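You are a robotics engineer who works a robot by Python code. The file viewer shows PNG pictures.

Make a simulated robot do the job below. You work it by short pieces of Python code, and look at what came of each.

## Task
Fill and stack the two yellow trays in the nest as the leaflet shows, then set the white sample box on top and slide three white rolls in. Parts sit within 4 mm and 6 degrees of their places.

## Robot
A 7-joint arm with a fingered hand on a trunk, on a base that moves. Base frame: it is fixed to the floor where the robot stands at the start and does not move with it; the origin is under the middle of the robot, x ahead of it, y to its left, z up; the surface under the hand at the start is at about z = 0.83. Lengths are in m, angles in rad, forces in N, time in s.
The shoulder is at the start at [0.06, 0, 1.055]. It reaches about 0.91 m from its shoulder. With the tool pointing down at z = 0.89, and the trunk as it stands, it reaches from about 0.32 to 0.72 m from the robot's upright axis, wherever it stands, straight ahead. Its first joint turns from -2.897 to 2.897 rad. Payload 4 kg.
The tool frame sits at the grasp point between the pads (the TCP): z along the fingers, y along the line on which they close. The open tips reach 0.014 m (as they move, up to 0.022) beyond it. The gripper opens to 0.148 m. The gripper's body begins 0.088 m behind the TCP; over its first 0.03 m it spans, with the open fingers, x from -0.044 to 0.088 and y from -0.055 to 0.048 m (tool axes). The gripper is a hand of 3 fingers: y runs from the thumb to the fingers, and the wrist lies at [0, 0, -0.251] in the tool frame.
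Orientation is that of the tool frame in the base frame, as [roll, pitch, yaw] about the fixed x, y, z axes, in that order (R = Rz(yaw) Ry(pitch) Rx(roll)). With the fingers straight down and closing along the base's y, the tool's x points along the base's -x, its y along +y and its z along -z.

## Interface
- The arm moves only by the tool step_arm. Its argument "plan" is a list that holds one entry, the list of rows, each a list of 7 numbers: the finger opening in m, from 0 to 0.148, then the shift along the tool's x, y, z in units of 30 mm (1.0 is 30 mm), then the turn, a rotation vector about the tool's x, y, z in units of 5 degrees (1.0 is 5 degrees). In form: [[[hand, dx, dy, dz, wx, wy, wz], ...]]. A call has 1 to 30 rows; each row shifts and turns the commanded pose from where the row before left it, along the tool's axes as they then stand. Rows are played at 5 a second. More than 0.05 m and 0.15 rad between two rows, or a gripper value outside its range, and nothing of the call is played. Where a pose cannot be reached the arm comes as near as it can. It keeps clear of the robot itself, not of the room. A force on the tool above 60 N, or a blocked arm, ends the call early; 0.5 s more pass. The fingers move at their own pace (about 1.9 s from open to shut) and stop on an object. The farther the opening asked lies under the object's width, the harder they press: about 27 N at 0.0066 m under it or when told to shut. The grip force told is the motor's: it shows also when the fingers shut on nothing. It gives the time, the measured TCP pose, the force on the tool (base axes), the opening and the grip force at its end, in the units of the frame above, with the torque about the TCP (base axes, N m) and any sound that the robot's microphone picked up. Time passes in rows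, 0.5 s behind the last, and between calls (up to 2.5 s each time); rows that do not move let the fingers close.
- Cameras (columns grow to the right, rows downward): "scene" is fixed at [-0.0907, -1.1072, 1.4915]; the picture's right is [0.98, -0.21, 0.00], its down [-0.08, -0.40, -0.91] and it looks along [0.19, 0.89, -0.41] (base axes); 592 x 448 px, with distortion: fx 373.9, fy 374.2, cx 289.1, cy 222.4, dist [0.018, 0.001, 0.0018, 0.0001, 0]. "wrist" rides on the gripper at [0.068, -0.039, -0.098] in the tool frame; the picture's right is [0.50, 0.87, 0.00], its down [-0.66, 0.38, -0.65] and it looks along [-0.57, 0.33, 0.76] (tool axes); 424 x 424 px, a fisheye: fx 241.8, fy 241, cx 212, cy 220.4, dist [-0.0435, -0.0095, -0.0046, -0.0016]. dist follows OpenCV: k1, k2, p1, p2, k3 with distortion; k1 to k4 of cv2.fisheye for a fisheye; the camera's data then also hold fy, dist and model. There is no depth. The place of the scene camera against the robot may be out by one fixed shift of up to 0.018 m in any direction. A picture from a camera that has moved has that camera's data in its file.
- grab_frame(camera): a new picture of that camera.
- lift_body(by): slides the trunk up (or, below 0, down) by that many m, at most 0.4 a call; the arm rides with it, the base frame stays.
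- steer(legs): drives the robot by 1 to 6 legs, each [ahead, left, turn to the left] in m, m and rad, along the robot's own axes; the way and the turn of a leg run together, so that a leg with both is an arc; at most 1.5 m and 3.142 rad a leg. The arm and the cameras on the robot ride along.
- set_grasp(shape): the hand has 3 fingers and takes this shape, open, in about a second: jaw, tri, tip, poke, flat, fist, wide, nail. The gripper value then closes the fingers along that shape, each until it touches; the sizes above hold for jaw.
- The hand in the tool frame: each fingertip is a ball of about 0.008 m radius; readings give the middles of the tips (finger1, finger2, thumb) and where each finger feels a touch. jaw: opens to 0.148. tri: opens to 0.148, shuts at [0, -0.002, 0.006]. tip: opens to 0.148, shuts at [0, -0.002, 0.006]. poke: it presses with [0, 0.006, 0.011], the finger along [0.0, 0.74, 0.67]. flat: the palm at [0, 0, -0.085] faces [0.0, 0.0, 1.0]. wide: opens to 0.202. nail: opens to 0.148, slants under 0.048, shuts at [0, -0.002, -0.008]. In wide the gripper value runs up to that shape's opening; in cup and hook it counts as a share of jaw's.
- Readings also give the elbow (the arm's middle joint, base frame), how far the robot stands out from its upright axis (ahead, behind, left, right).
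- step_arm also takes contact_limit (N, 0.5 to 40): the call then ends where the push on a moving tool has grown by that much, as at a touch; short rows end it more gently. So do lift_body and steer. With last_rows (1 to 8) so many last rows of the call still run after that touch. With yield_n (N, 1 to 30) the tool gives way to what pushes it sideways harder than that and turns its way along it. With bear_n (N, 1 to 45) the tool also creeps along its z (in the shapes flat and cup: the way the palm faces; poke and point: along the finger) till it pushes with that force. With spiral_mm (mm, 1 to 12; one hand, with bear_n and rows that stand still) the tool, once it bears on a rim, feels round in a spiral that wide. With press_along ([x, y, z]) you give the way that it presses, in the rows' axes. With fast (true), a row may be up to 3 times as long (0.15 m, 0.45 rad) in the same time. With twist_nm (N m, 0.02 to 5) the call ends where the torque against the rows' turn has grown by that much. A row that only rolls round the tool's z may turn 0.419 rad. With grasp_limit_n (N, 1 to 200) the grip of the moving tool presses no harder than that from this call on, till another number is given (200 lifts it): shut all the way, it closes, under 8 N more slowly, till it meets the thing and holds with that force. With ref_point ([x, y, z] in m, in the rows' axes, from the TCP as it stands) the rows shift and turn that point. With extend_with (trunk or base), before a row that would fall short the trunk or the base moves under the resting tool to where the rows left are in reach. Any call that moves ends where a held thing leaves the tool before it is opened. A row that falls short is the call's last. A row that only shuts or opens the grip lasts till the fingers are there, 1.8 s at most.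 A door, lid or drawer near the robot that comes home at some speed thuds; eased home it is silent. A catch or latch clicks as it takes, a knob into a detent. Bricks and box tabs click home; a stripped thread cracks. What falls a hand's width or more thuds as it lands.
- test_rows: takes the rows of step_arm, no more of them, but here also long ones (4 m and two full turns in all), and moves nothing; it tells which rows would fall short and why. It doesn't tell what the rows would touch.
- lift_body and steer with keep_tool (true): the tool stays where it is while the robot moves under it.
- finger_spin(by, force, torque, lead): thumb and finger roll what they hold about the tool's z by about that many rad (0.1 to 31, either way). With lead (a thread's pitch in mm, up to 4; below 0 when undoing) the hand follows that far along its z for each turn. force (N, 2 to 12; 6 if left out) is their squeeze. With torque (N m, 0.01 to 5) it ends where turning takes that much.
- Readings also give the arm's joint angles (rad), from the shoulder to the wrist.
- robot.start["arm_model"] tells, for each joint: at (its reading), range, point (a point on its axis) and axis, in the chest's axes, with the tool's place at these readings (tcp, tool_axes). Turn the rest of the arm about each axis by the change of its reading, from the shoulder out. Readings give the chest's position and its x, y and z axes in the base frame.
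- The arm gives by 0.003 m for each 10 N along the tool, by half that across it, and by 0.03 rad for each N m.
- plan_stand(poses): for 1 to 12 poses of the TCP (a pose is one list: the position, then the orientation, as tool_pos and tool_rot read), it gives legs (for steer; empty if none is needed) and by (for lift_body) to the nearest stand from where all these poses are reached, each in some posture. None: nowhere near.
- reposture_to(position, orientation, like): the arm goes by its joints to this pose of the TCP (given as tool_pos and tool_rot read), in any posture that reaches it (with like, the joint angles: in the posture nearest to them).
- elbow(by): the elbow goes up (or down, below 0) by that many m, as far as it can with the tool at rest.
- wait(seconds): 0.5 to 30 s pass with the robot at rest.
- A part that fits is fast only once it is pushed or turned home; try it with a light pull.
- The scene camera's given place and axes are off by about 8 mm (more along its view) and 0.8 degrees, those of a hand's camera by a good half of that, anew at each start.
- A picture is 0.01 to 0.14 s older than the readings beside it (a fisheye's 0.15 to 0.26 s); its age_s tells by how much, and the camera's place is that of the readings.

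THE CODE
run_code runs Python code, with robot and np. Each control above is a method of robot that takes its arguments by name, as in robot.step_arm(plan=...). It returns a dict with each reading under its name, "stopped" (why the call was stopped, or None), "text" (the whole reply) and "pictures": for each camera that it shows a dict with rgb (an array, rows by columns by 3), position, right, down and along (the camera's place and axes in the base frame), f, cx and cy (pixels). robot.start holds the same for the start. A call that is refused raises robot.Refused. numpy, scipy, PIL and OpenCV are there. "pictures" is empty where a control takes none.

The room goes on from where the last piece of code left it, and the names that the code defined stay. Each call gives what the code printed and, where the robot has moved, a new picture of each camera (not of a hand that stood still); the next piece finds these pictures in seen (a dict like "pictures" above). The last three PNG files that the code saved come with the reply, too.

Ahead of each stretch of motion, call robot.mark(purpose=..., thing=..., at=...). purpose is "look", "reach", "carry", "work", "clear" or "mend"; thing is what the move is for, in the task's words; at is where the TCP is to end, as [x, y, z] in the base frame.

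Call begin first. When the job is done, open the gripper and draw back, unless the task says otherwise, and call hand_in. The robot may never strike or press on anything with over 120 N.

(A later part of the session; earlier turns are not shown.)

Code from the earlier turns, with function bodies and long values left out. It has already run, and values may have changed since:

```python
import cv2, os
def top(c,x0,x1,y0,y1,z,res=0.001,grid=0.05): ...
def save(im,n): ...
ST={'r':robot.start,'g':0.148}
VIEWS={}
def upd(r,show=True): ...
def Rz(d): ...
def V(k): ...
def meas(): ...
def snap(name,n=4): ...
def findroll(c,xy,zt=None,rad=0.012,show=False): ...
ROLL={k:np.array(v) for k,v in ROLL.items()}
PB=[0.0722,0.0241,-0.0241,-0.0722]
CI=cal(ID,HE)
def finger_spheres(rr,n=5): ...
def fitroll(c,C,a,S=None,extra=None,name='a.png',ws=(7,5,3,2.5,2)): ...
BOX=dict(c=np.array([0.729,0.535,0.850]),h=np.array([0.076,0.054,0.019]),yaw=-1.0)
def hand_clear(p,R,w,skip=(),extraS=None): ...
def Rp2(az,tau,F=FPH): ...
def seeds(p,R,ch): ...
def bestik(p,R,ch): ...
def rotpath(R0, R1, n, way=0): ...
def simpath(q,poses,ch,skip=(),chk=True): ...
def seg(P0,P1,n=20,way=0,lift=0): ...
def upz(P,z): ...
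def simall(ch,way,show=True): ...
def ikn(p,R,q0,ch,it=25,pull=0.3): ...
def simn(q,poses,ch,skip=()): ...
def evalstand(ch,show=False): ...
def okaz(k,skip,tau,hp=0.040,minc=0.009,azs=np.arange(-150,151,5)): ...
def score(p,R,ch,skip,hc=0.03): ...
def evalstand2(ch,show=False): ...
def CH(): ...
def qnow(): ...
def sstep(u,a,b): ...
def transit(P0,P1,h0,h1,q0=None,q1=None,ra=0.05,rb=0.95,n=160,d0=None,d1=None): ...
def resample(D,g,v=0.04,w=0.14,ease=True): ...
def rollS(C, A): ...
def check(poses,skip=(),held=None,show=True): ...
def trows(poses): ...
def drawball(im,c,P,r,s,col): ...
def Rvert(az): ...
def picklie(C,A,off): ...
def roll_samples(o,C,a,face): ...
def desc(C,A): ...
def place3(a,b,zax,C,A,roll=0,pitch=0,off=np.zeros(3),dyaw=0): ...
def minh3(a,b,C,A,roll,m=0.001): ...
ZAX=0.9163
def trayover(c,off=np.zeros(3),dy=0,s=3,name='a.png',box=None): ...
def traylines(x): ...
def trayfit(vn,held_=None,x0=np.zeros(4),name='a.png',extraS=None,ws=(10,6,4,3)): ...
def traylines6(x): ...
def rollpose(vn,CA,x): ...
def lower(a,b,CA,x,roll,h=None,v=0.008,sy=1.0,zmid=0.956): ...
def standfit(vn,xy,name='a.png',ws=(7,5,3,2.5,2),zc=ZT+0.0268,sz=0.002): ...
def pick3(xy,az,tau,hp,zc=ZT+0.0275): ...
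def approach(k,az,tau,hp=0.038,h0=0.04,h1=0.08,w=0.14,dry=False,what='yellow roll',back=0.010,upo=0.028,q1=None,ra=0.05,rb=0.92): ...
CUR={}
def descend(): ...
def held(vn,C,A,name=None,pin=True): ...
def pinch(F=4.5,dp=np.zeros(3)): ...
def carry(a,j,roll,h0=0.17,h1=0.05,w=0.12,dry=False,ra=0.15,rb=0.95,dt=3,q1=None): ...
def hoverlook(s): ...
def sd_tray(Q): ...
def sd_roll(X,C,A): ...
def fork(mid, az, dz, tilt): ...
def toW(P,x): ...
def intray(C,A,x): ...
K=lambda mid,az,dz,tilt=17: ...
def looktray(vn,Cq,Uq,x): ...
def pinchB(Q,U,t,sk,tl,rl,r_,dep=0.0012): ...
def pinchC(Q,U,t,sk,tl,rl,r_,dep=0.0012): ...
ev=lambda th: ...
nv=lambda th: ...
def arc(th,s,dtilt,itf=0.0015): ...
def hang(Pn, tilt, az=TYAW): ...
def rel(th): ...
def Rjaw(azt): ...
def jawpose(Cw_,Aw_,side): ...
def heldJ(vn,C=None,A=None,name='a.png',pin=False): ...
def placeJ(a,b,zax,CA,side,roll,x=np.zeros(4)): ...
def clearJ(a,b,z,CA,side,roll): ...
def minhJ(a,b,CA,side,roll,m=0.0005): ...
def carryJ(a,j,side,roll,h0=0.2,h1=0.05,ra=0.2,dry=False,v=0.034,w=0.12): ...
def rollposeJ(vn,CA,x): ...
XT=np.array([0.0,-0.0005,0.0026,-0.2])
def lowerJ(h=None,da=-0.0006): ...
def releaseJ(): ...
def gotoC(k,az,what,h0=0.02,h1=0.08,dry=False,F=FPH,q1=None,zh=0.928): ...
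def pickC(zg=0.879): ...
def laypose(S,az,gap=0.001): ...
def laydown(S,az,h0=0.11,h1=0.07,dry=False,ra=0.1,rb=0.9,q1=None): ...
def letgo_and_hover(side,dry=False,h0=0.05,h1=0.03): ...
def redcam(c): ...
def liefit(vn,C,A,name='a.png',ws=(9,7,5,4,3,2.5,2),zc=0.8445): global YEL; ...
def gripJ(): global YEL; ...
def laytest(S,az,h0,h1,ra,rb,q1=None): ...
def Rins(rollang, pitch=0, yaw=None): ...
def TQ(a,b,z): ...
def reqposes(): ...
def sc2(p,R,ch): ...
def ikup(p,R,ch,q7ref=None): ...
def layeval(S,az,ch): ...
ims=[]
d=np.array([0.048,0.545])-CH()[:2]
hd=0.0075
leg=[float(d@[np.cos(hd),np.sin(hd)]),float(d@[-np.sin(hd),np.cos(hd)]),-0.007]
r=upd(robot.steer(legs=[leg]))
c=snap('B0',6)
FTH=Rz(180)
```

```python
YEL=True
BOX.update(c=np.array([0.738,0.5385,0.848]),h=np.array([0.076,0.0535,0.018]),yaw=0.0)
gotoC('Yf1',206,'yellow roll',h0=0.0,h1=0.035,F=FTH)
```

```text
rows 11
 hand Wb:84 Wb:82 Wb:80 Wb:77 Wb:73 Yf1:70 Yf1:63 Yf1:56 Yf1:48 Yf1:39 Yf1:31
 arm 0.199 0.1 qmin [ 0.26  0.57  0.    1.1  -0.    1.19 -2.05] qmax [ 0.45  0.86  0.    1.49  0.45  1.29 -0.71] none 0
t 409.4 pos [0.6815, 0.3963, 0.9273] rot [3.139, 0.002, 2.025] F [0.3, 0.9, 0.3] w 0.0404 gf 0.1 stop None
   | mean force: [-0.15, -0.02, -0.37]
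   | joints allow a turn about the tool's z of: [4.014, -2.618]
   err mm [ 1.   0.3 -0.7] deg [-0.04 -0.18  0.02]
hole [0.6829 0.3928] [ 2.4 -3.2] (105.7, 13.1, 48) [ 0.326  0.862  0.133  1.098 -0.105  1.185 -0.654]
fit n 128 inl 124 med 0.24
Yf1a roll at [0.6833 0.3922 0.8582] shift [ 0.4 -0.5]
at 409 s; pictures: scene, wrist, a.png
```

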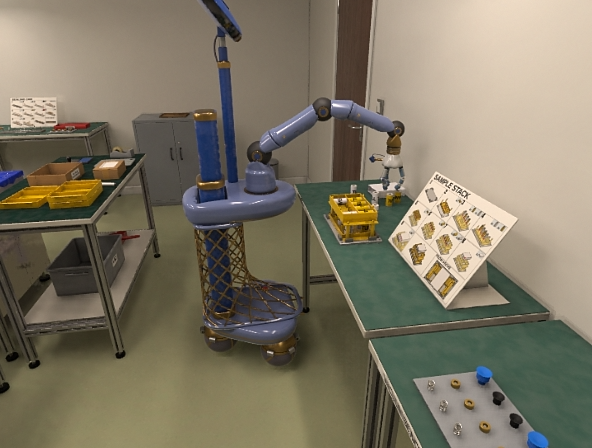

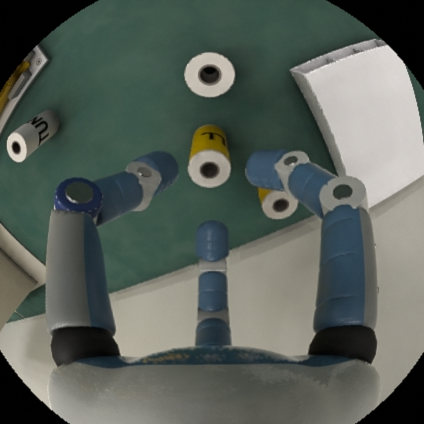

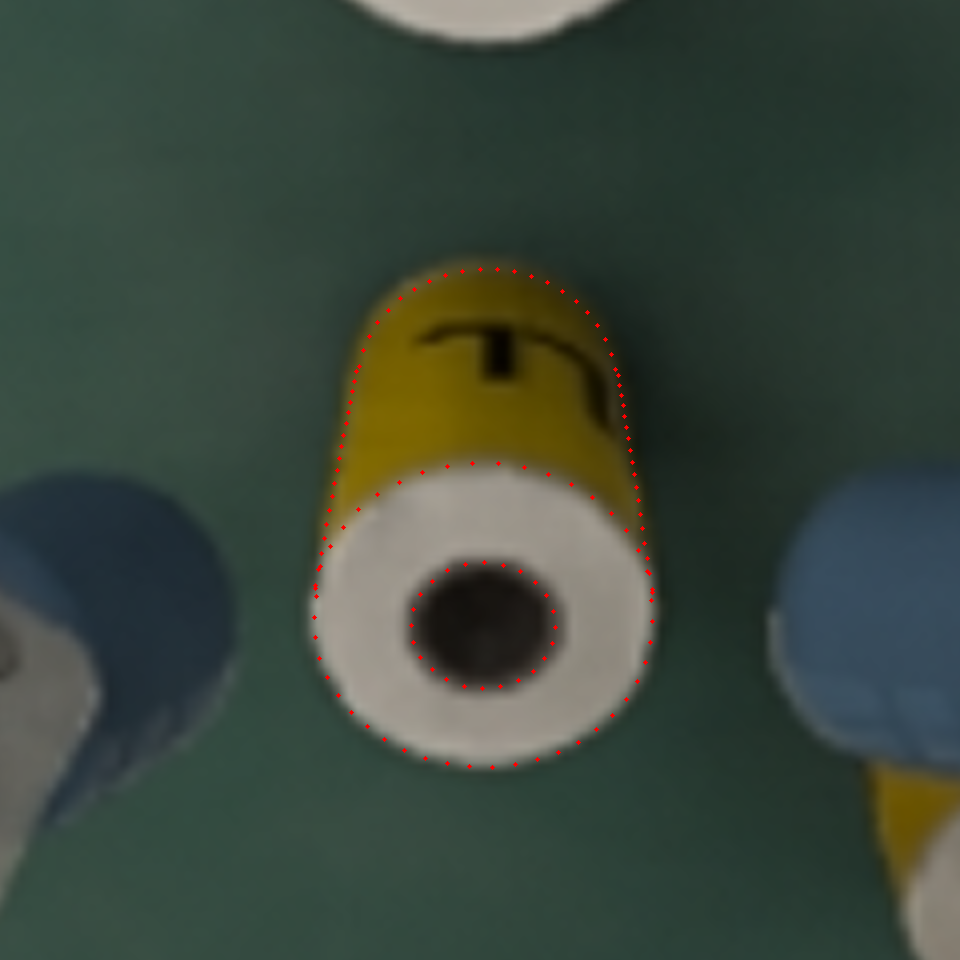

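```python
for k in('Wb','Yf2','Wa'): f=findroll(V('Yf1a'),ROLL[k]); print(k,f,np.round((f[0]-ROLL[k])*1000,1)); ROLL[k]=f[0] if (f[1]>80 and k!='Wa') else ROLL[k]
ok=pickC()
C,A=CUR['CA']; CUR['CA']=(C*np.array([0.6,0.6,1]),A)
for S,az in(((0.43,0.46),-90),((0.44,0.48),-90),((0.445,0.495),-80)):
    print(layeval(np.array(S),az,CH()))
    for h0,h1,ra,rb in((0.14,0.06,0.15,0.9),(0.17,0.07,0.2,0.92),(0.17,0.09,0.25,0.97)): laytest(S,az,h0,h1,ra,rb)
```

```text
Wb (array([0.6299, 0.4291]), 127.8, 13.0, 48) [ 3.4 -1.4]
Yf2 (array([0.7372, 0.4207]), 84.9, 13.1, 48) [ 1.5 -1.3]
Wa (array([0.5642, 0.281 ]), 146.7, 12.6, 48) [ 2.2 -4. ]
t 412.2 pos [0.6811, 0.3918, 0.8789] rot [3.139, 0.002, 2.025] F [-0.1, 0.8, -0.7] w 0.0236 gf 9.9 stop None
   | mean force: [0.22, -0.21, 0.03]
   | touch: [[0.0135, 0.0078, 0.0046], [-0.012, 0.0075, 0.0062], [-0.0006, -0.0113, 0.0056]]
   | joints allow a turn about the tool's z of: [4.189, -2.618]
   err mm [-0.6 -0.  -0.4] deg [-0.04 -0.18  0.02]
held True [0.0014 0.0023 0.    ]
roll centre in hand [ 1.4  2.3 21.4]
(1.5, array([-0.4697,  0.8523,  0.    ,  2.1404, -1.0558,  1.2747, -0.1387]), (0.06191451427249511, 0.06752532234878238, np.float64(0.07376959677899482), np.float64(0.08503432748887865)))
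(0.43, 0.46) -90 0.14 0.06 0.15 0.9 n 16 hand Wb 30 roll Wb 9 arm 80 97 q4min 1.13
(0.43, 0.46) -90 0.17 0.07 0.2 0.92 n 17 hand Wb 30 roll Wb 19 arm 80 97 q4min 1.12
(0.43, 0.46) -90 0.17 0.09 0.25 0.97 n 17 hand Wb 30 roll Wb 21 arm 80 97 q4min 1.12
(1.5, array([-0.5047,  0.8683,  0.    ,  2.0759, -1.0102,  1.3048, -0.1789]), (0.05001029508018498, 0.07451884425883594, np.float64(0.08388923736987607), np.float64(0.08502203416350299)))
(0.44, 0.48) -90 0.14 0.06 0.15 0.9 n 16 hand W9 29 roll Wb 9 arm 89 97 q4min 1.12
(0.44, 0.48) -90 0.17 0.07 0.2 0.92 n 17 hand Wb 30 roll Wb 19 arm 89 97 q4min 1.12
(0.44, 0.48) -90 0.17 0.09 0.25 0.97 n 17 hand Wb 30 roll Wb 21 arm 89 97 q4min 1.12
(1.5, array([-0.5858,  0.8454,  0.    ,  2.1714, -1.1192,  1.2565, -0.1203]), (0.060724291493332964, 0.0579353721006056, np.float64(0.074410322182788), np.float64(0.08504094824035127)))
(0.445, 0.495) -80 0.14 0.06 0.15 0.9 n 17 hand W9 29 roll Wb 8 arm 80 97 q4min 1.13
(0.445, 0.495) -80 0.17 0.07 0.2 0.92 n 17 hand Wb 30 roll Wb 20 arm 80 97 q4min 1.12
(0.445, 0.495) -80 0.17 0.09 0.25 0.97 n 18 hand Wb 30 roll Wb 20 arm 80 97 q4min 1.12
at 412 s; pictures: scene, wrist
```

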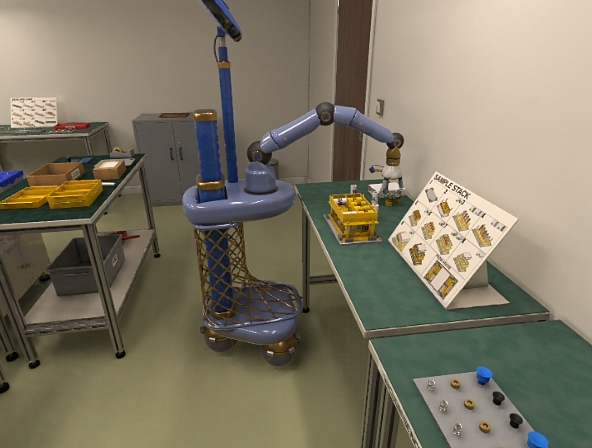

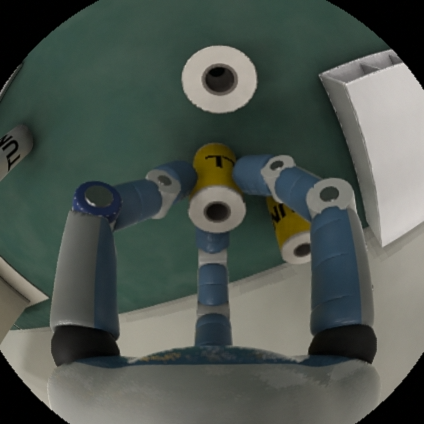

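```python
r=laydown((0.43,0.46),-90,h0=0.18,h1=0.07,ra=0.2,rb=0.92)
letgo_and_hover(-1,dry=True,h0=0.06,h1=0.03)
```

```text
rows 21
 hand Wb:30 Wb:38 Wb:54 Wb:66 Wb:70 Wb:71 Wb:71 Wb:72 Wb:77 Wb:83 W9:82 W9:65 W9:53 W9:48 tab:48 tab:30 tab:18 tab:13 tab:10 tab:8 tab:8
 roll tab:17 Wb:26 Wb:21 Wb:32 Wb:37 Wb:46 Wb:58 Wb:73 tab:86 tab:82 tab:76 tab:70 tab:62 tab:52 tab:39 tab:21 tab:10 tab:5 tab:2 tab:0 tab:0
 arm 0.074 0.085 qmin [-0.47  0.63  0.    1.12 -1.06  1.12 -0.72] qmax [ 0.26  0.9   0.    2.16 -0.    1.42 -0.14] none 0
open {'table': 0.005830707206962335, 'wall': 0.3348841885298897, 'leaf': 0.40420965606057835, 'stack': 0.12902413984659883, 'box': 0.171761, 'W9': 0.06191451427249511, 'Wa': 0.1938522958383585, 'Wb': 0.1527925981621326, 'Yf2': 0.25295341963746626}
t 416.6 pos [0.4301, 0.4768, 0.8634] rot [-1.937, -0.002, 3.141] F [0.1, -0.3, -0.6] w 0.0245 gf 7.1 stop None
   | touch: [[0.0143, 0.0093, 0.0056], [-0.0122, 0.0084, 0.0063], [-0.0005, -0.0112, 0.0049]]
   | joints allow a turn about the tool's z of: [4.887, -2.967]
   err mm [-0.7  0.3  0. ] deg [-0.02  0.11 -0.03]
[[0.0192, 0.0111, 0.0056], [-0.0177, 0.0107, 0.0057], [-0.0001, -0.0179, 0.0054]] [-0.436  0.852  0.035  2.14  -1.072  1.299 -0.129]
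rows 16
 hand tab:19 tab:30 tab:37 tab:42 tab:42 tab:45 tab:47 tab:48 tab:50 tab:50 tab:50 tab:50 tab:49 tab:47 tab:43 tab:38
 arm 0.082 0.101 qmin [-0.46  0.29  0.    1.96 -1.04  0.58 -0.37] qmax [ 0.26  0.81  0.    2.26 -0.    1.29 -0.17] none 0
 to roll [ 8 14 17 20 21 22 23 24 25 25 26 27 27 27 25 22]
test: every row is in reach
fingertips at the last pose, as now bent (base frame): [[0.449, 0.479, 0.88], [0.449, 0.443, 0.879], [0.421, 0.46, 0.88]]
at 417 s; pictures: scene, wrist
```

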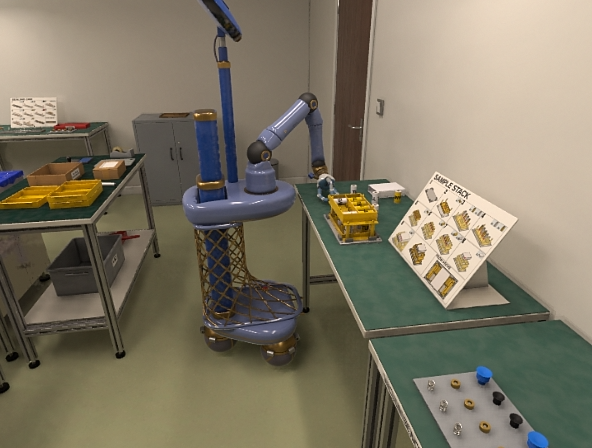

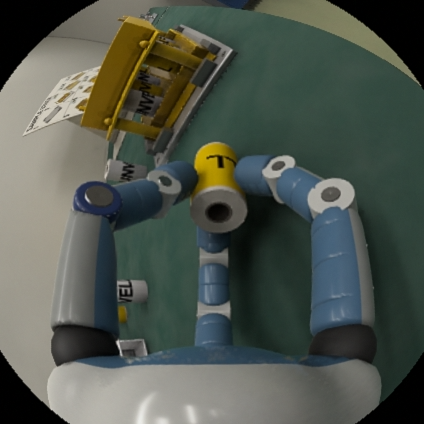

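```python
snap('Yf1l')
letgo_and_hover(-1,h0=0.045,h1=0.025)
```

```text
rows 16
 hand tab:17 tab:25 tab:30 tab:34 tab:35 tab:37 tab:39 tab:41 tab:43 tab:44 tab:45 tab:46 tab:46 tab:44 tab:42 tab:38
 arm 0.082 0.1 qmin [-0.46  0.29  0.    1.96 -1.03  0.58 -0.36] qmax [ 0.26  0.81  0.    2.26 -0.    1.28 -0.17] none 0
 to roll [ 7 10 12 13 15 15 16 17 19 20 21 23 24 25 25 22]
t 421.8 pos [0.4381, 0.4601, 0.8845] rot [-3.141, -0.002, 1.572] F [0.6, -0.2, -0.7] w 0.0551 gf 0.1 stop None
   | mean force: [-0.33, 0.19, -0.25]
   | joints allow a turn about the tool's z of: [4.363, -3.84]
   err mm [-0.7  0.6  0.2] deg [0.11 0.03 0.07]
fit n 116 inl 116 med 0.22
fit n 116 inl 115 med 0.23
Yf1q lying at [0.4284 0.4668 0.8442] az -90.9
moved [-1.1  6.6 -0.3] [ 0.278  0.295  0.021  2.262 -0.012  0.586 -0.25 ]
at 422 s; pictures: scene, wrist, a.png
```

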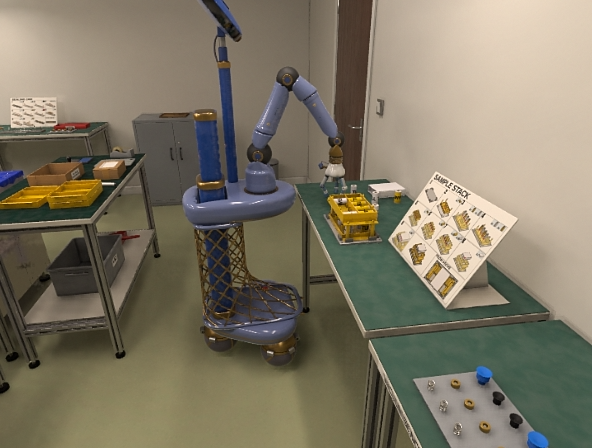

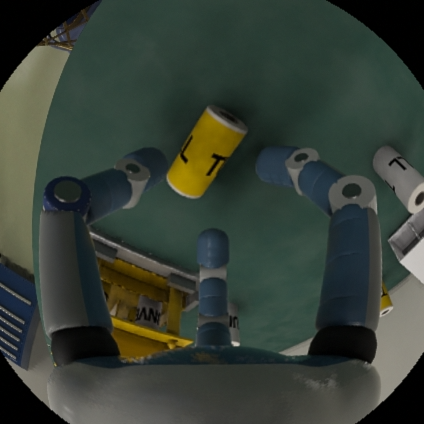

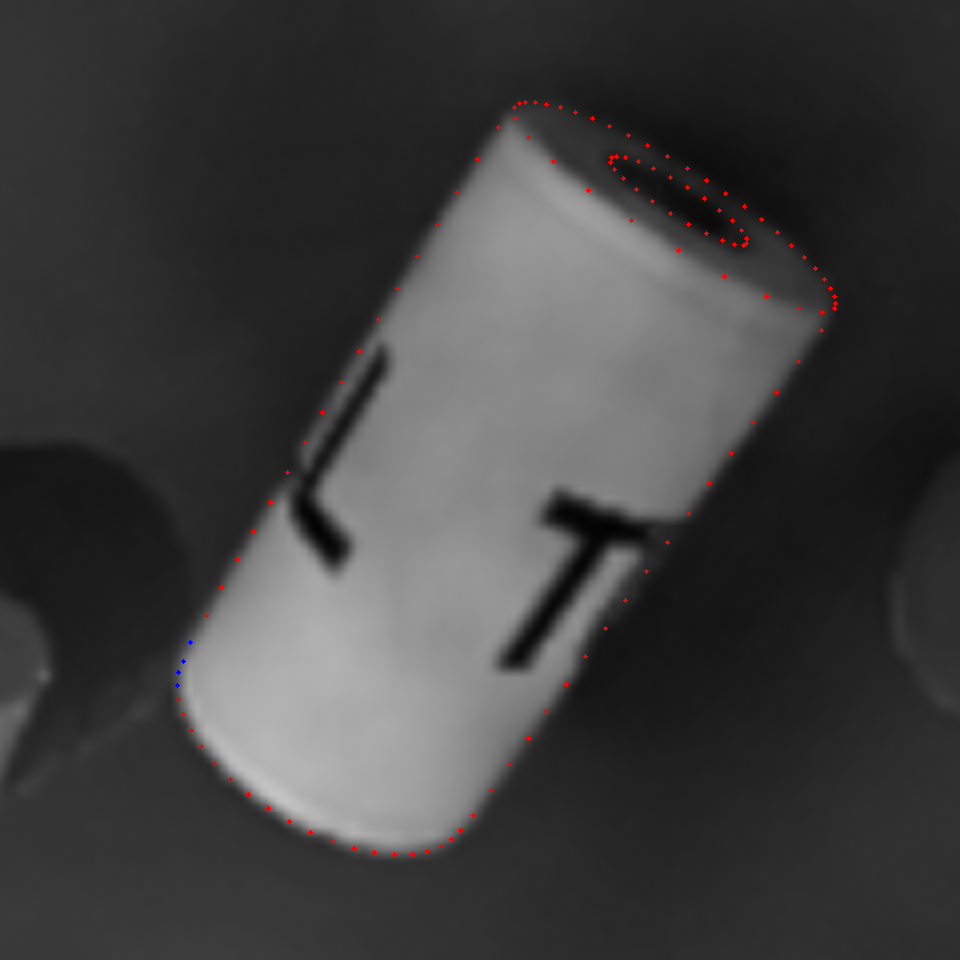

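```python
ok=gripJ(); print(ok)
CA0=CUR['CA']
for j,side in((2,1),(1,-1)):
    print(j,side,[(rl,round((minhJ(-0.032,PB[j],CA0,side,rl)-ZAX)*1000,1)) for rl in (10,20,25,30,35)], np.round(ikup(*placeJ(-0.032,PB[j],0.94,CA0,side,25,XT),CH()),2))
carryJ(-0.032,2,1,26,h0=0.17,h1=0.06,dry=True)
```

```text
t 424.6 pos [0.4374, 0.4668, 0.8504] rot [-3.14, 0.001, 1.554] F [-1.0, -0.1, 0.3] w 0.0357 gf 6.5 stop None
   | mean force: [-0.13, 0.07, -0.11]
   | touch: [[0.0177, 0.007, 0.004], [-0.0183, 0.0063, 0.0043], [-0.0001, -0.0213, 0.0059]]
   | joints allow a turn about the tool's z of: [4.189, -3.84]
   err mm [-0.3  0.9  0.4] deg [-0.06  0.09 -0.03]
[[0.0164, 0.0125, 0.0037], [-0.0182, 0.0119, 0.0039], [0.0005, -0.0273, 0.0057]]
fit n 105 inl 104 med 0.24
fit n 106 inl 104 med 0.24
in hand [-0.  -8.   5.3] yaw 0.1 tilt -0.8
True
2 1 [(10, np.float64(30.5)), (20, np.float64(24.0)), (25, np.float64(20.5)), (30, np.float64(18.5)), (35, np.float64(16.5))] [ 0.75  0.33  0.    2.02 -0.63  0.61  1.37]
1 -1 [(10, np.float64(31.5)), (20, np.float64(25.5)), (25, np.float64(21.5)), (30, np.float64(19.5)), (35, np.float64(17.5))] [ 0.99  0.6   0.    1.57  0.27  1.33 -2.62]
rows 19
 hand tab:22 tab:53 tab:82 sta:71 sta:60 sta:47 sta:42 sta:45 sta:51 sta:47 sta:46 sta:46 sta:43 sta:41 sta:42 sta:43 sta:38 sta:31 sta:23
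 roll tab:16 tab:48 tab:76 sta:75 sta:66 sta:52 sta:43 sta:40 sta:42 sta:43 sta:43 sta:43 sta:45 sta:48 sta:45 sta:41 sta:33 sta:23 sta:14
 arm 0.103 0.209 qmin [ 0.25  0.1   0.    2.   -0.61  0.53 -0.3 ] qmax [ 0.74  0.33  0.    2.28 -0.    0.85  1.34] none 0
test: every row is in reach
fingertips at the last pose, as now bent (base frame): [[0.407, 0.156, 0.976], [0.372, 0.158, 0.976], [0.392, 0.191, 0.957]]
at 425 s; pictures: scene, wrist, a.png
```

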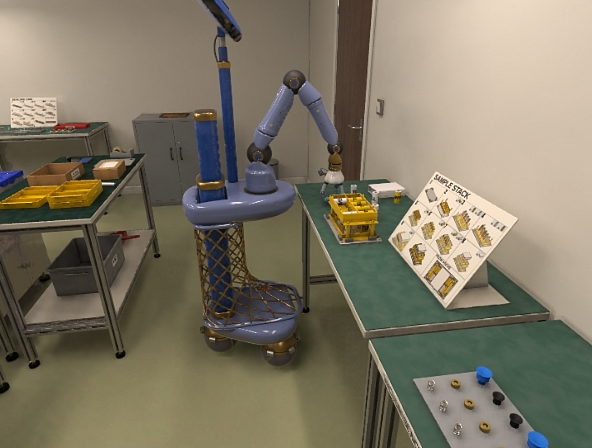

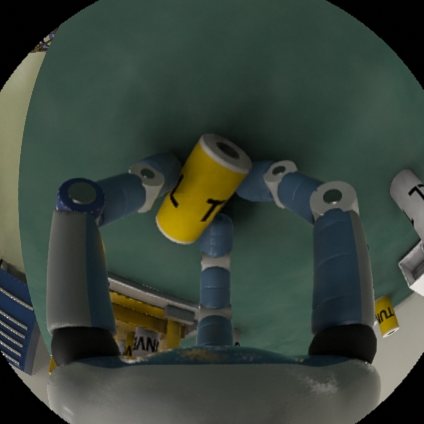

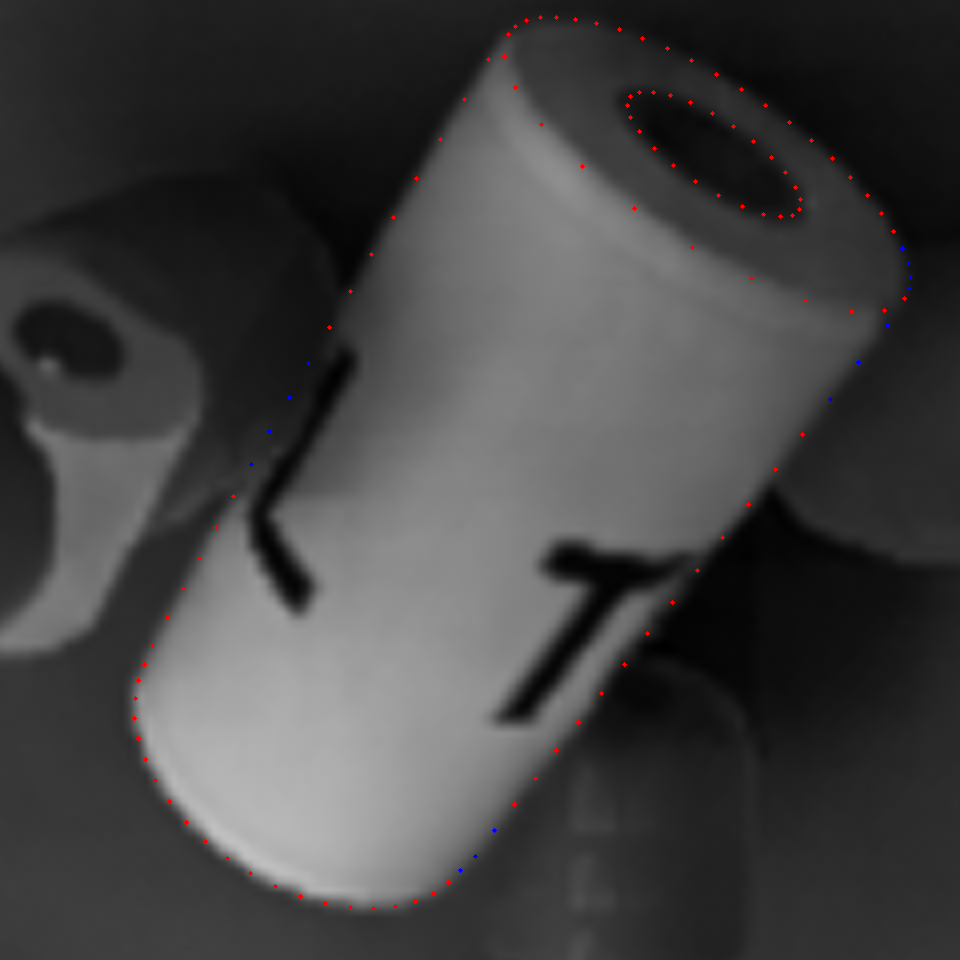

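```python
carryJ(-0.032,2,1,26,h0=0.17,h1=0.06)
```

```text
rows 19
 hand tab:22 tab:53 tab:82 sta:71 sta:60 sta:47 sta:42 sta:45 sta:51 sta:47 sta:46 sta:46 sta:43 sta:41 sta:42 sta:43 sta:38 sta:31 sta:23
 roll tab:16 tab:48 tab:76 sta:75 sta:66 sta:52 sta:43 sta:40 sta:42 sta:43 sta:43 sta:43 sta:45 sta:48 sta:45 sta:41 sta:33 sta:23 sta:14
 arm 0.103 0.209 qmin [ 0.25  0.1   0.    2.   -0.61  0.53 -0.3 ] qmax [ 0.74  0.33  0.    2.28 -0.    0.85  1.34] none 0
t 429.0 pos [0.3918, 0.1704, 0.9742] rot [2.687, 0.014, -0.061] F [0.0, -0.1, 0.2] w 0.0347 gf 5.9 stop None
   | mean force: [0.3, -0.04, -0.63]
   | touch: [[0.0157, 0.0067, 0.0041], [-0.017, 0.0073, 0.0037], [0.0, -0.0212, 0.0059]]
   | joints allow a turn about the tool's z of: [3.142, -4.538]
   err mm [0.3 1.  0.4] deg [-0.04  0.02  0.04]
[[0.0165, 0.0117, 0.0035], [-0.017, 0.0118, 0.0036], [0.0005, -0.0273, 0.0057]] [ 0.396  0.309 -0.4    2.005 -0.421  0.6    1.187]
fit n 110 inl 93 med 0.24
fit n 108 inl 95 med 0.32
Yf1s in hand [-0.5 -7.5  7.4] yaw -1.0 tilt -4.3
tray [0.9 3.3 2.1] -0.33 sd [0.1 0.4 0.2] n 83 inl 80 med 0.02
roll in tray: a -33.0 b -28.4 above seat 45.9 | yaw 2.7 pitch 2.6
at 429 s; pictures: scene, wrist, b.png, a.png
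```

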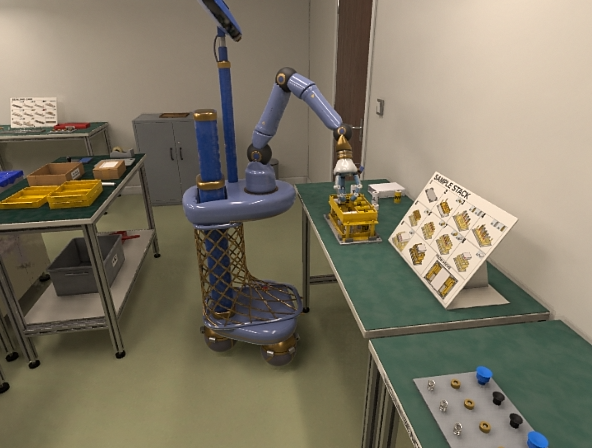

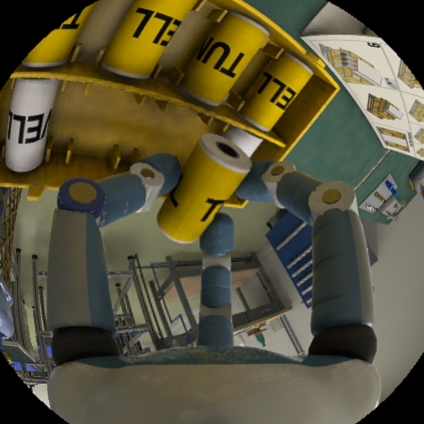

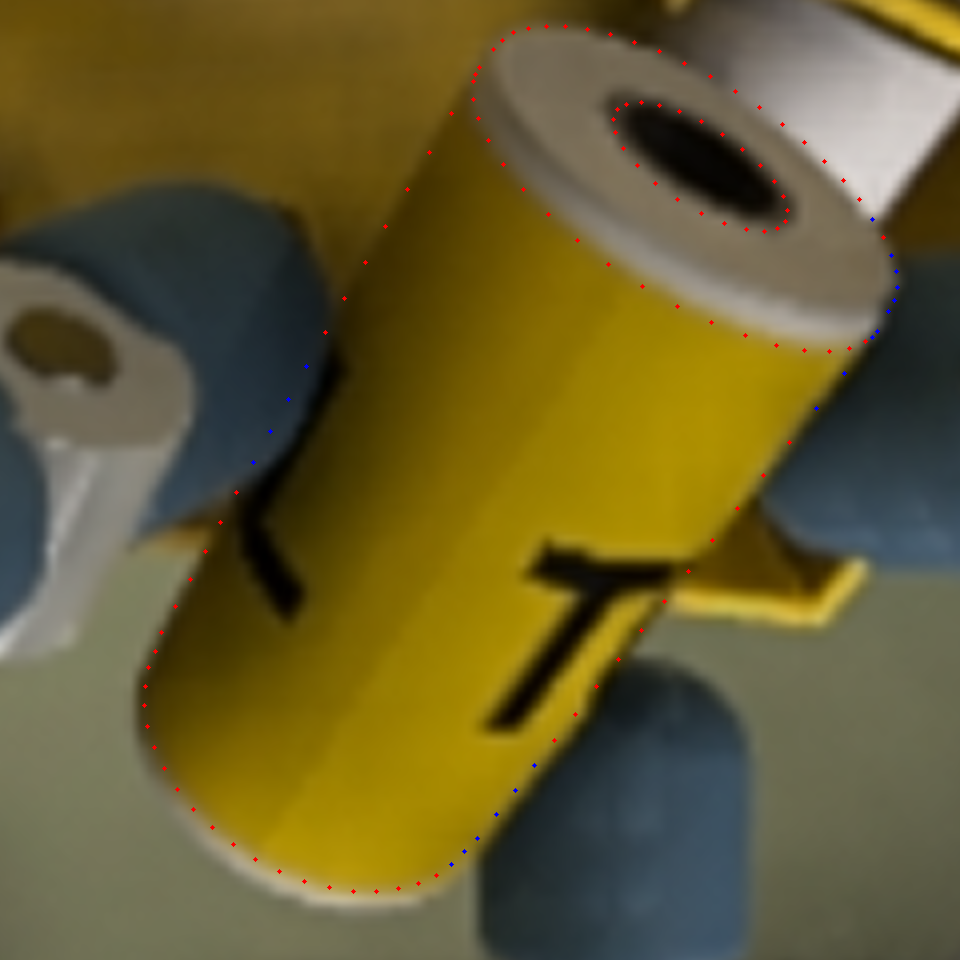

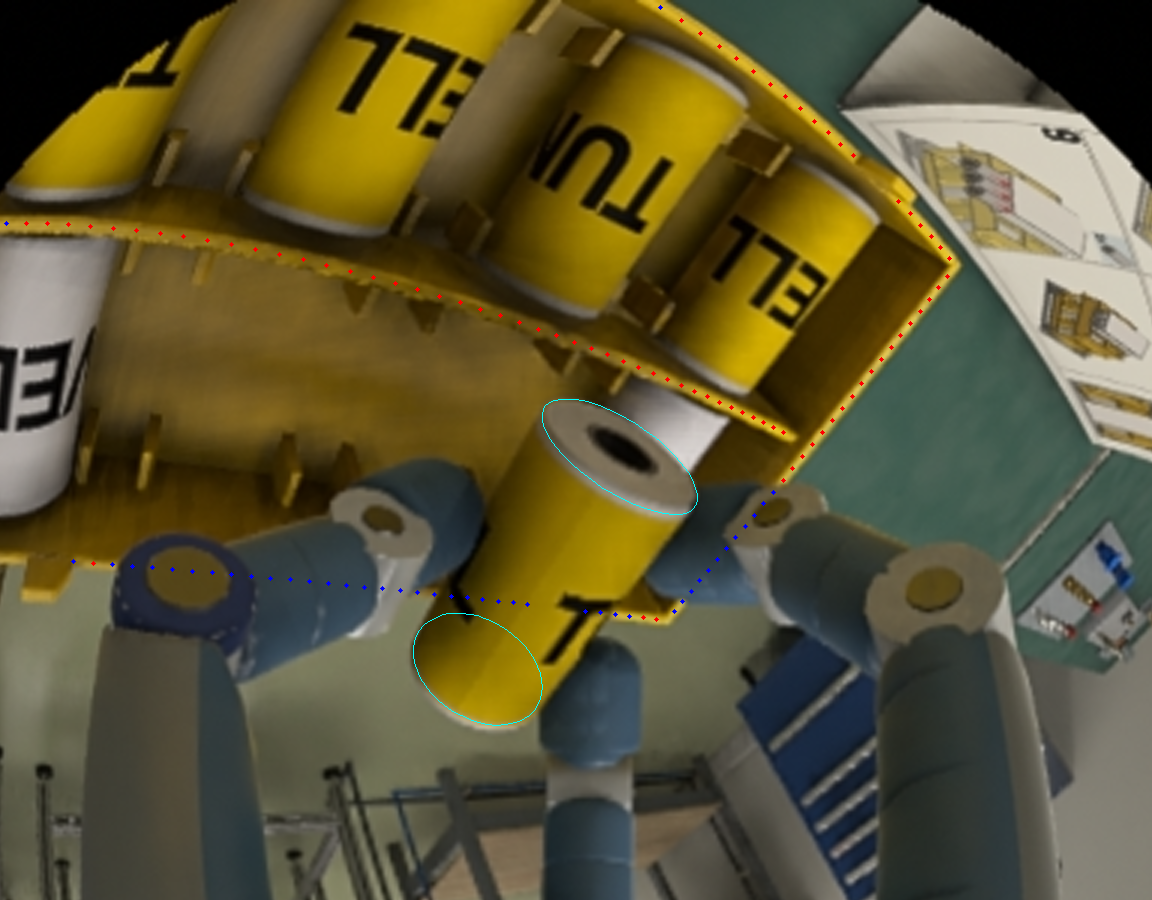

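```python
def refitJ(vn,CA):
    global YEL; y=YEL; YEL=False; v=VIEWS[vn]; c=redcam(dict(CI,rgb=v['rgb'])); S=finger_spheres(np.hypot(*v['tips'][:,:2].T),10)
    C,A=CA
    for ws in((3,2),(2,)): C,A=fitroll(c,C,A,S,lambda C,a:np.array([(C[2]-CA[0][2])/0.001,(a[2]-CA[1][2])/0.02]),name='a.png',ws=ws)
    YEL=y; print('in hand',np.round(C*1000,1),'yaw %.1f tilt %.1f'%(np.degrees(np.arctan2(A[1],A[0])),np.degrees(np.arcsin(A[2])))); return C,A
CA1=refitJ('Yf1s',CA0)
a_=cv2.resize(VIEWS['Yf1r']['rgb'][120:255,145:265],None,fx=5,fy=5,interpolation=cv2.INTER_CUBIC); b_=cv2.resize(VIEWS['Yf1s']['rgb'][120:255,145:265],None,fx=5,fy=5,interpolation=cv2.INTER_CUBIC)
save(np.hstack([a_,b_]),'b.png')
```

```text
fit n 96 inl 89 med 0.23
fit n 96 inl 90 med 0.25
in hand [-0.3 -7.6  6.2] yaw -0.3 tilt -1.0
at 429 s; pictures: a.png, b.png
```

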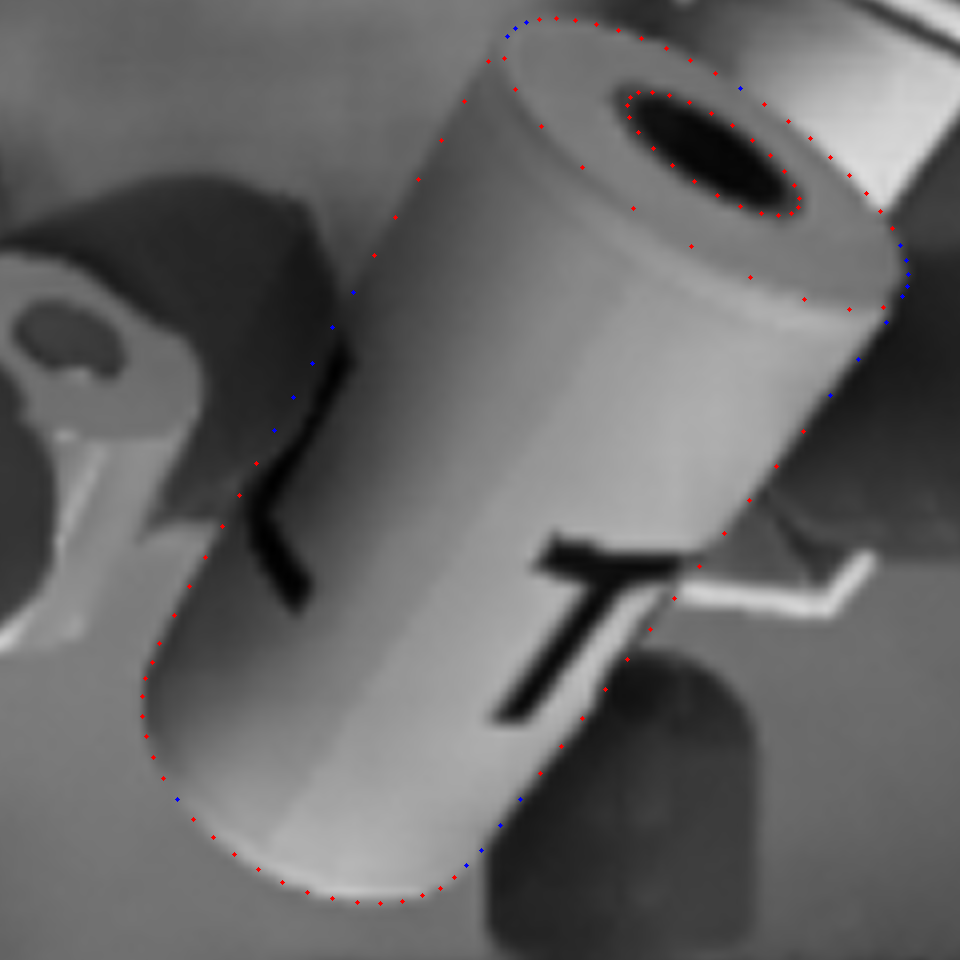

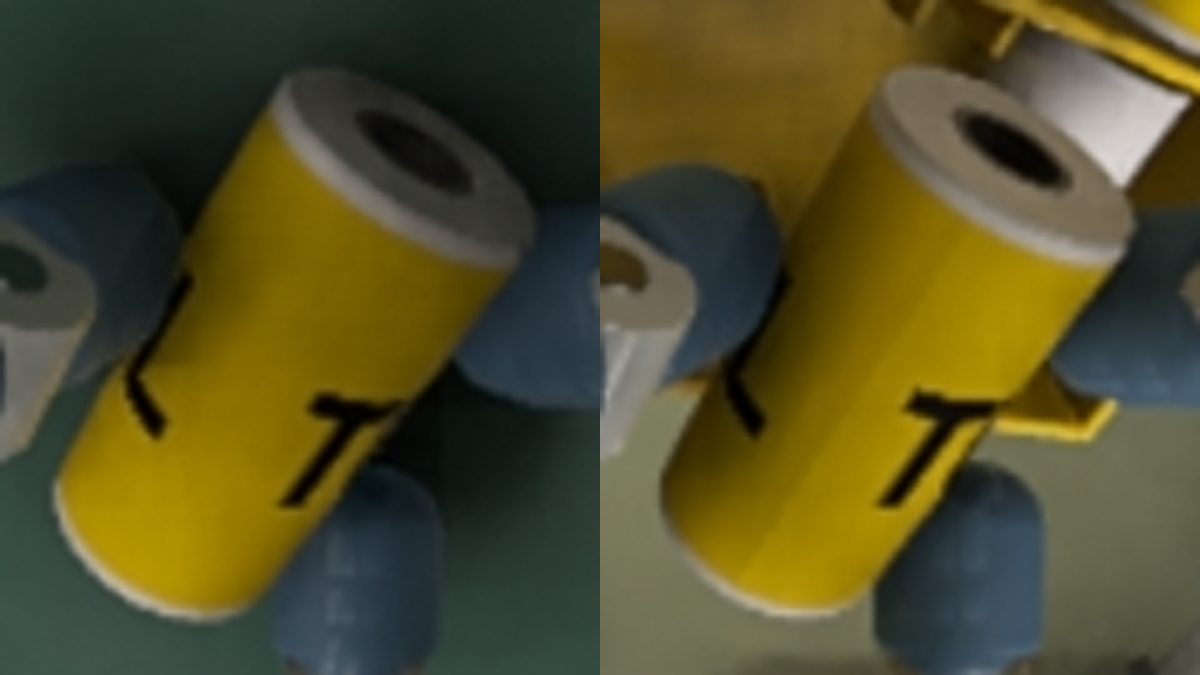

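```python
CUR['CA']=CA0; CUR['x']=0.9*CUR['x']+0.1*XT; r=lowerJ(h=ZAX+0.0205,da=-0.0003)
```

```text
release over seat 20.5
t 431.0 pos [0.3919, 0.1728, 0.9466] rot [2.684, 0.003, -0.063] F [1.2, 0.3, -0.6] w 0.0347 gf 6.5 stop None
   | mean force: [0.02, -0.15, -0.14]
   | touch: [[0.0165, 0.0069, 0.0039], [-0.0157, 0.0068, 0.004], [0.0001, -0.0204, 0.0063]]
   | joints allow a turn about the tool's z of: [3.142, -4.712]
   err mm [-0.6 -0.1 -0.6] deg [-0.22 -0.04 -0.19]
tray [1.1 2.3 1.4] -0.51 sd [0.1 0.4 0.1] n 77 inl 74 med 0.02
roll in tray: a -32.6 b -23.7 above seat 20.6 | yaw 0.0 pitch 0.1
at 431 s; pictures: scene, wrist, a.png
```

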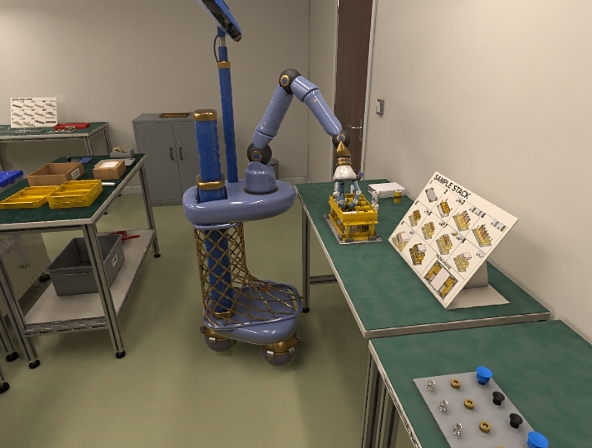

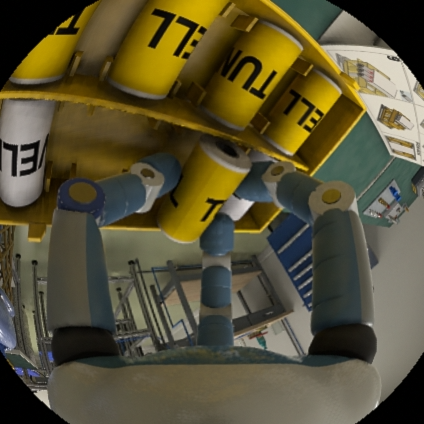

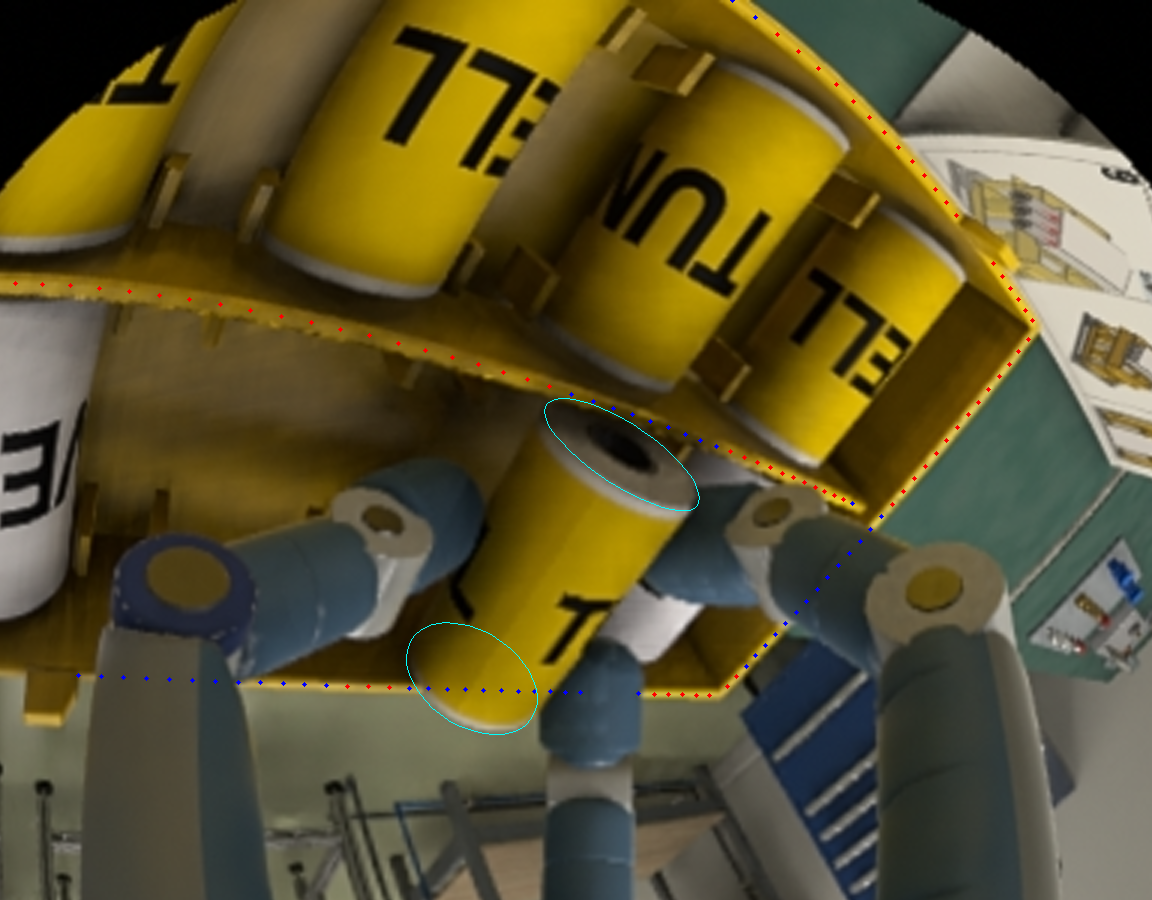

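```python
releaseJ(); print(qnow())
XT=np.array([0.001,0.0024,0.002,-0.35])
for az in (195,210,225):
    R=Rp2(az,0,FTH); D=hand_clear(np.r_[ROLL['Yf2'],0.879],R,0.042,skip=('Yf2',)); print(az,{k:round(v*1000) for k,v in D.items() if v<0.05}, np.round(ikup(np.r_[ROLL['Yf2'],0.928],R,CH()),2))
gotoC('Yf2',205,'yellow roll',h0=0.03,h1=0.06,F=FTH,dry=True)
```

```text
tray [-0.2  2.9  7. ] -0.46 sd [0.1 0.3 0.2] n 99 inl 99 med 0.03
[ 0.37   0.264 -0.408  2.012 -0.424  0.632  1.192]
195 {'table': 33, 'wall': 29, 'box': 24, 'Wb': 43} [ 0.2   1.1   0.    0.63 -0.    1.41 -0.46]
210 {'table': 33, 'wall': 21, 'box': 23} [ 0.2   1.1   0.    0.63 -0.    1.41 -0.72]
225 {'table': 33, 'wall': 16, 'box': 24} [ 0.2   1.1   0.    0.63 -0.    1.41 -0.98]
rows 18
 hand sta:40 sta:42 sta:41 sta:42 sta:45 sta:38 sta:35 sta:39 sta:47 sta:62 sta:82 Wb:90 Wb:81 Yf2:78 Yf2:63 wal:44 wal:26 wal:23
 arm 0.186 0.045 qmin [ 0.2   0.24  0.    0.63 -0.58  0.7  -0.64] qmax [ 0.72  1.1   0.    2.   -0.    1.42  1.25] none 0
test: every row is in reach
fingertips at the last pose, as now bent (base frame): [[0.74, 0.451, 0.923], [0.763, 0.402, 0.923], [0.708, 0.406, 0.922]]
at 434 s; pictures: scene, wrist, c.png
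```

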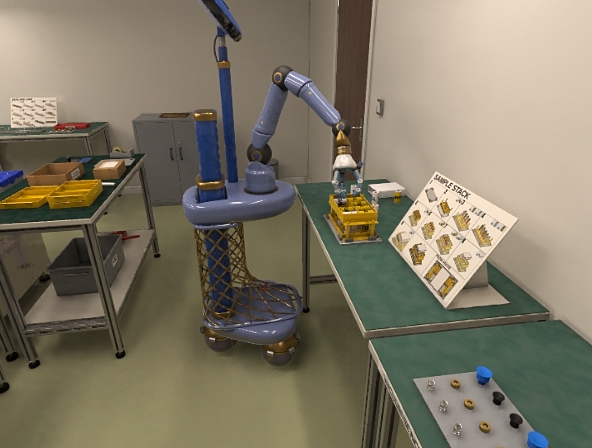

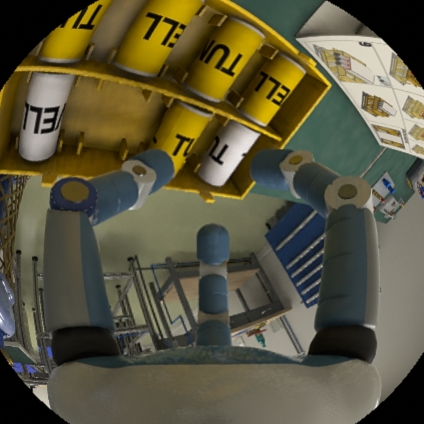

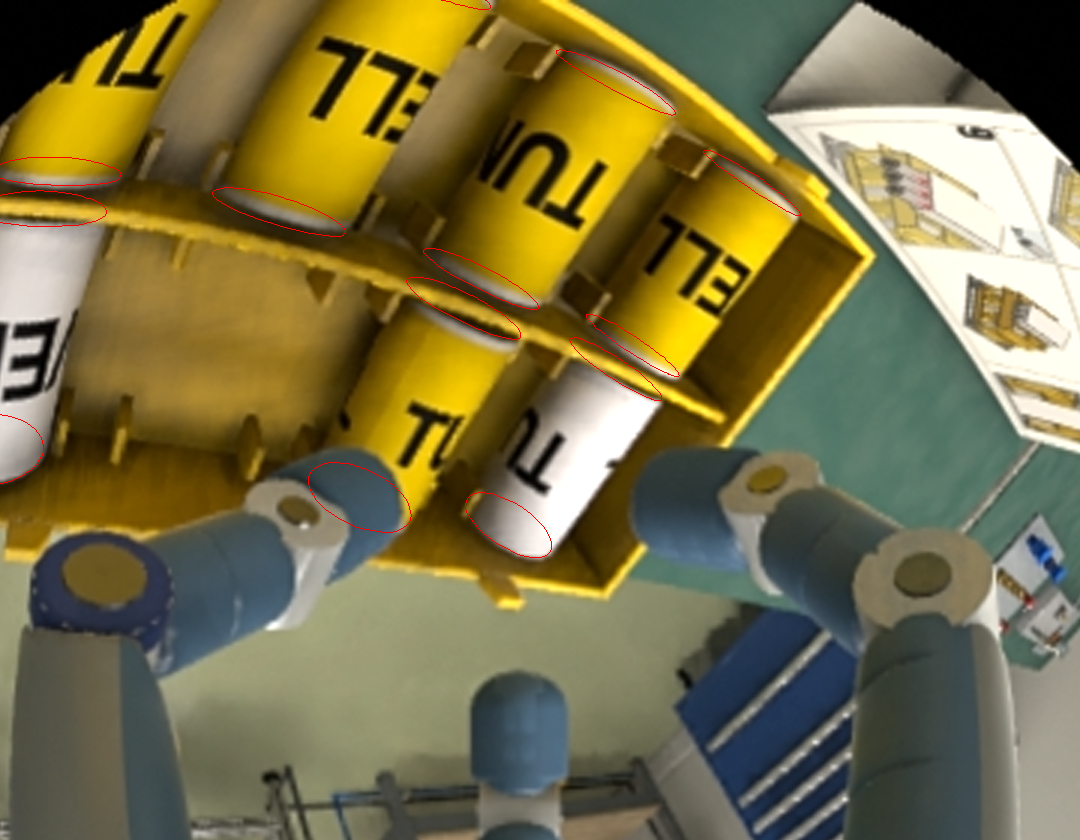

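```python
gotoC('Yf2',193,'yellow roll',h0=0.03,h1=0.05,F=FTH)
```

```text
rows 16
 hand sta:40 sta:41 sta:40 sta:42 sta:37 sta:32 sta:35 sta:46 sta:66 Wa:87 Wb:84 Wb:78 Yf2:61 Yf2:49 wal:34 wal:30
 arm 0.187 0.045 qmin [ 0.2   0.24  0.    0.63 -0.57  0.7  -0.43] qmax [ 0.71  1.1   0.    2.   -0.    1.41  1.25] none 0
t 437.2 pos [0.7361, 0.4197, 0.9282] rot [-3.141, 0.004, 1.794] F [0.3, 0.3, 0.5] w 0.0408 gf 0.0 stop None
   | mean force: [0.59, -0.2, 0.02]
   | joints allow a turn about the tool's z of: [3.491, -2.793]
   err mm [-1.1 -1.   0.2] deg [-0.23 -0.02 -0.21]
hole [0.7393 0.4209] [2.  0.2] (108.5, 13.1, 48) [ 0.267  1.1    0.223  0.644 -0.206  1.41  -0.356]
fit n 128 inl 126 med 0.25
Yf2a roll at [0.7393 0.4209 0.8595] shift [ 0.1 -0. ]
at 437 s; pictures: scene, wrist, a.png
```

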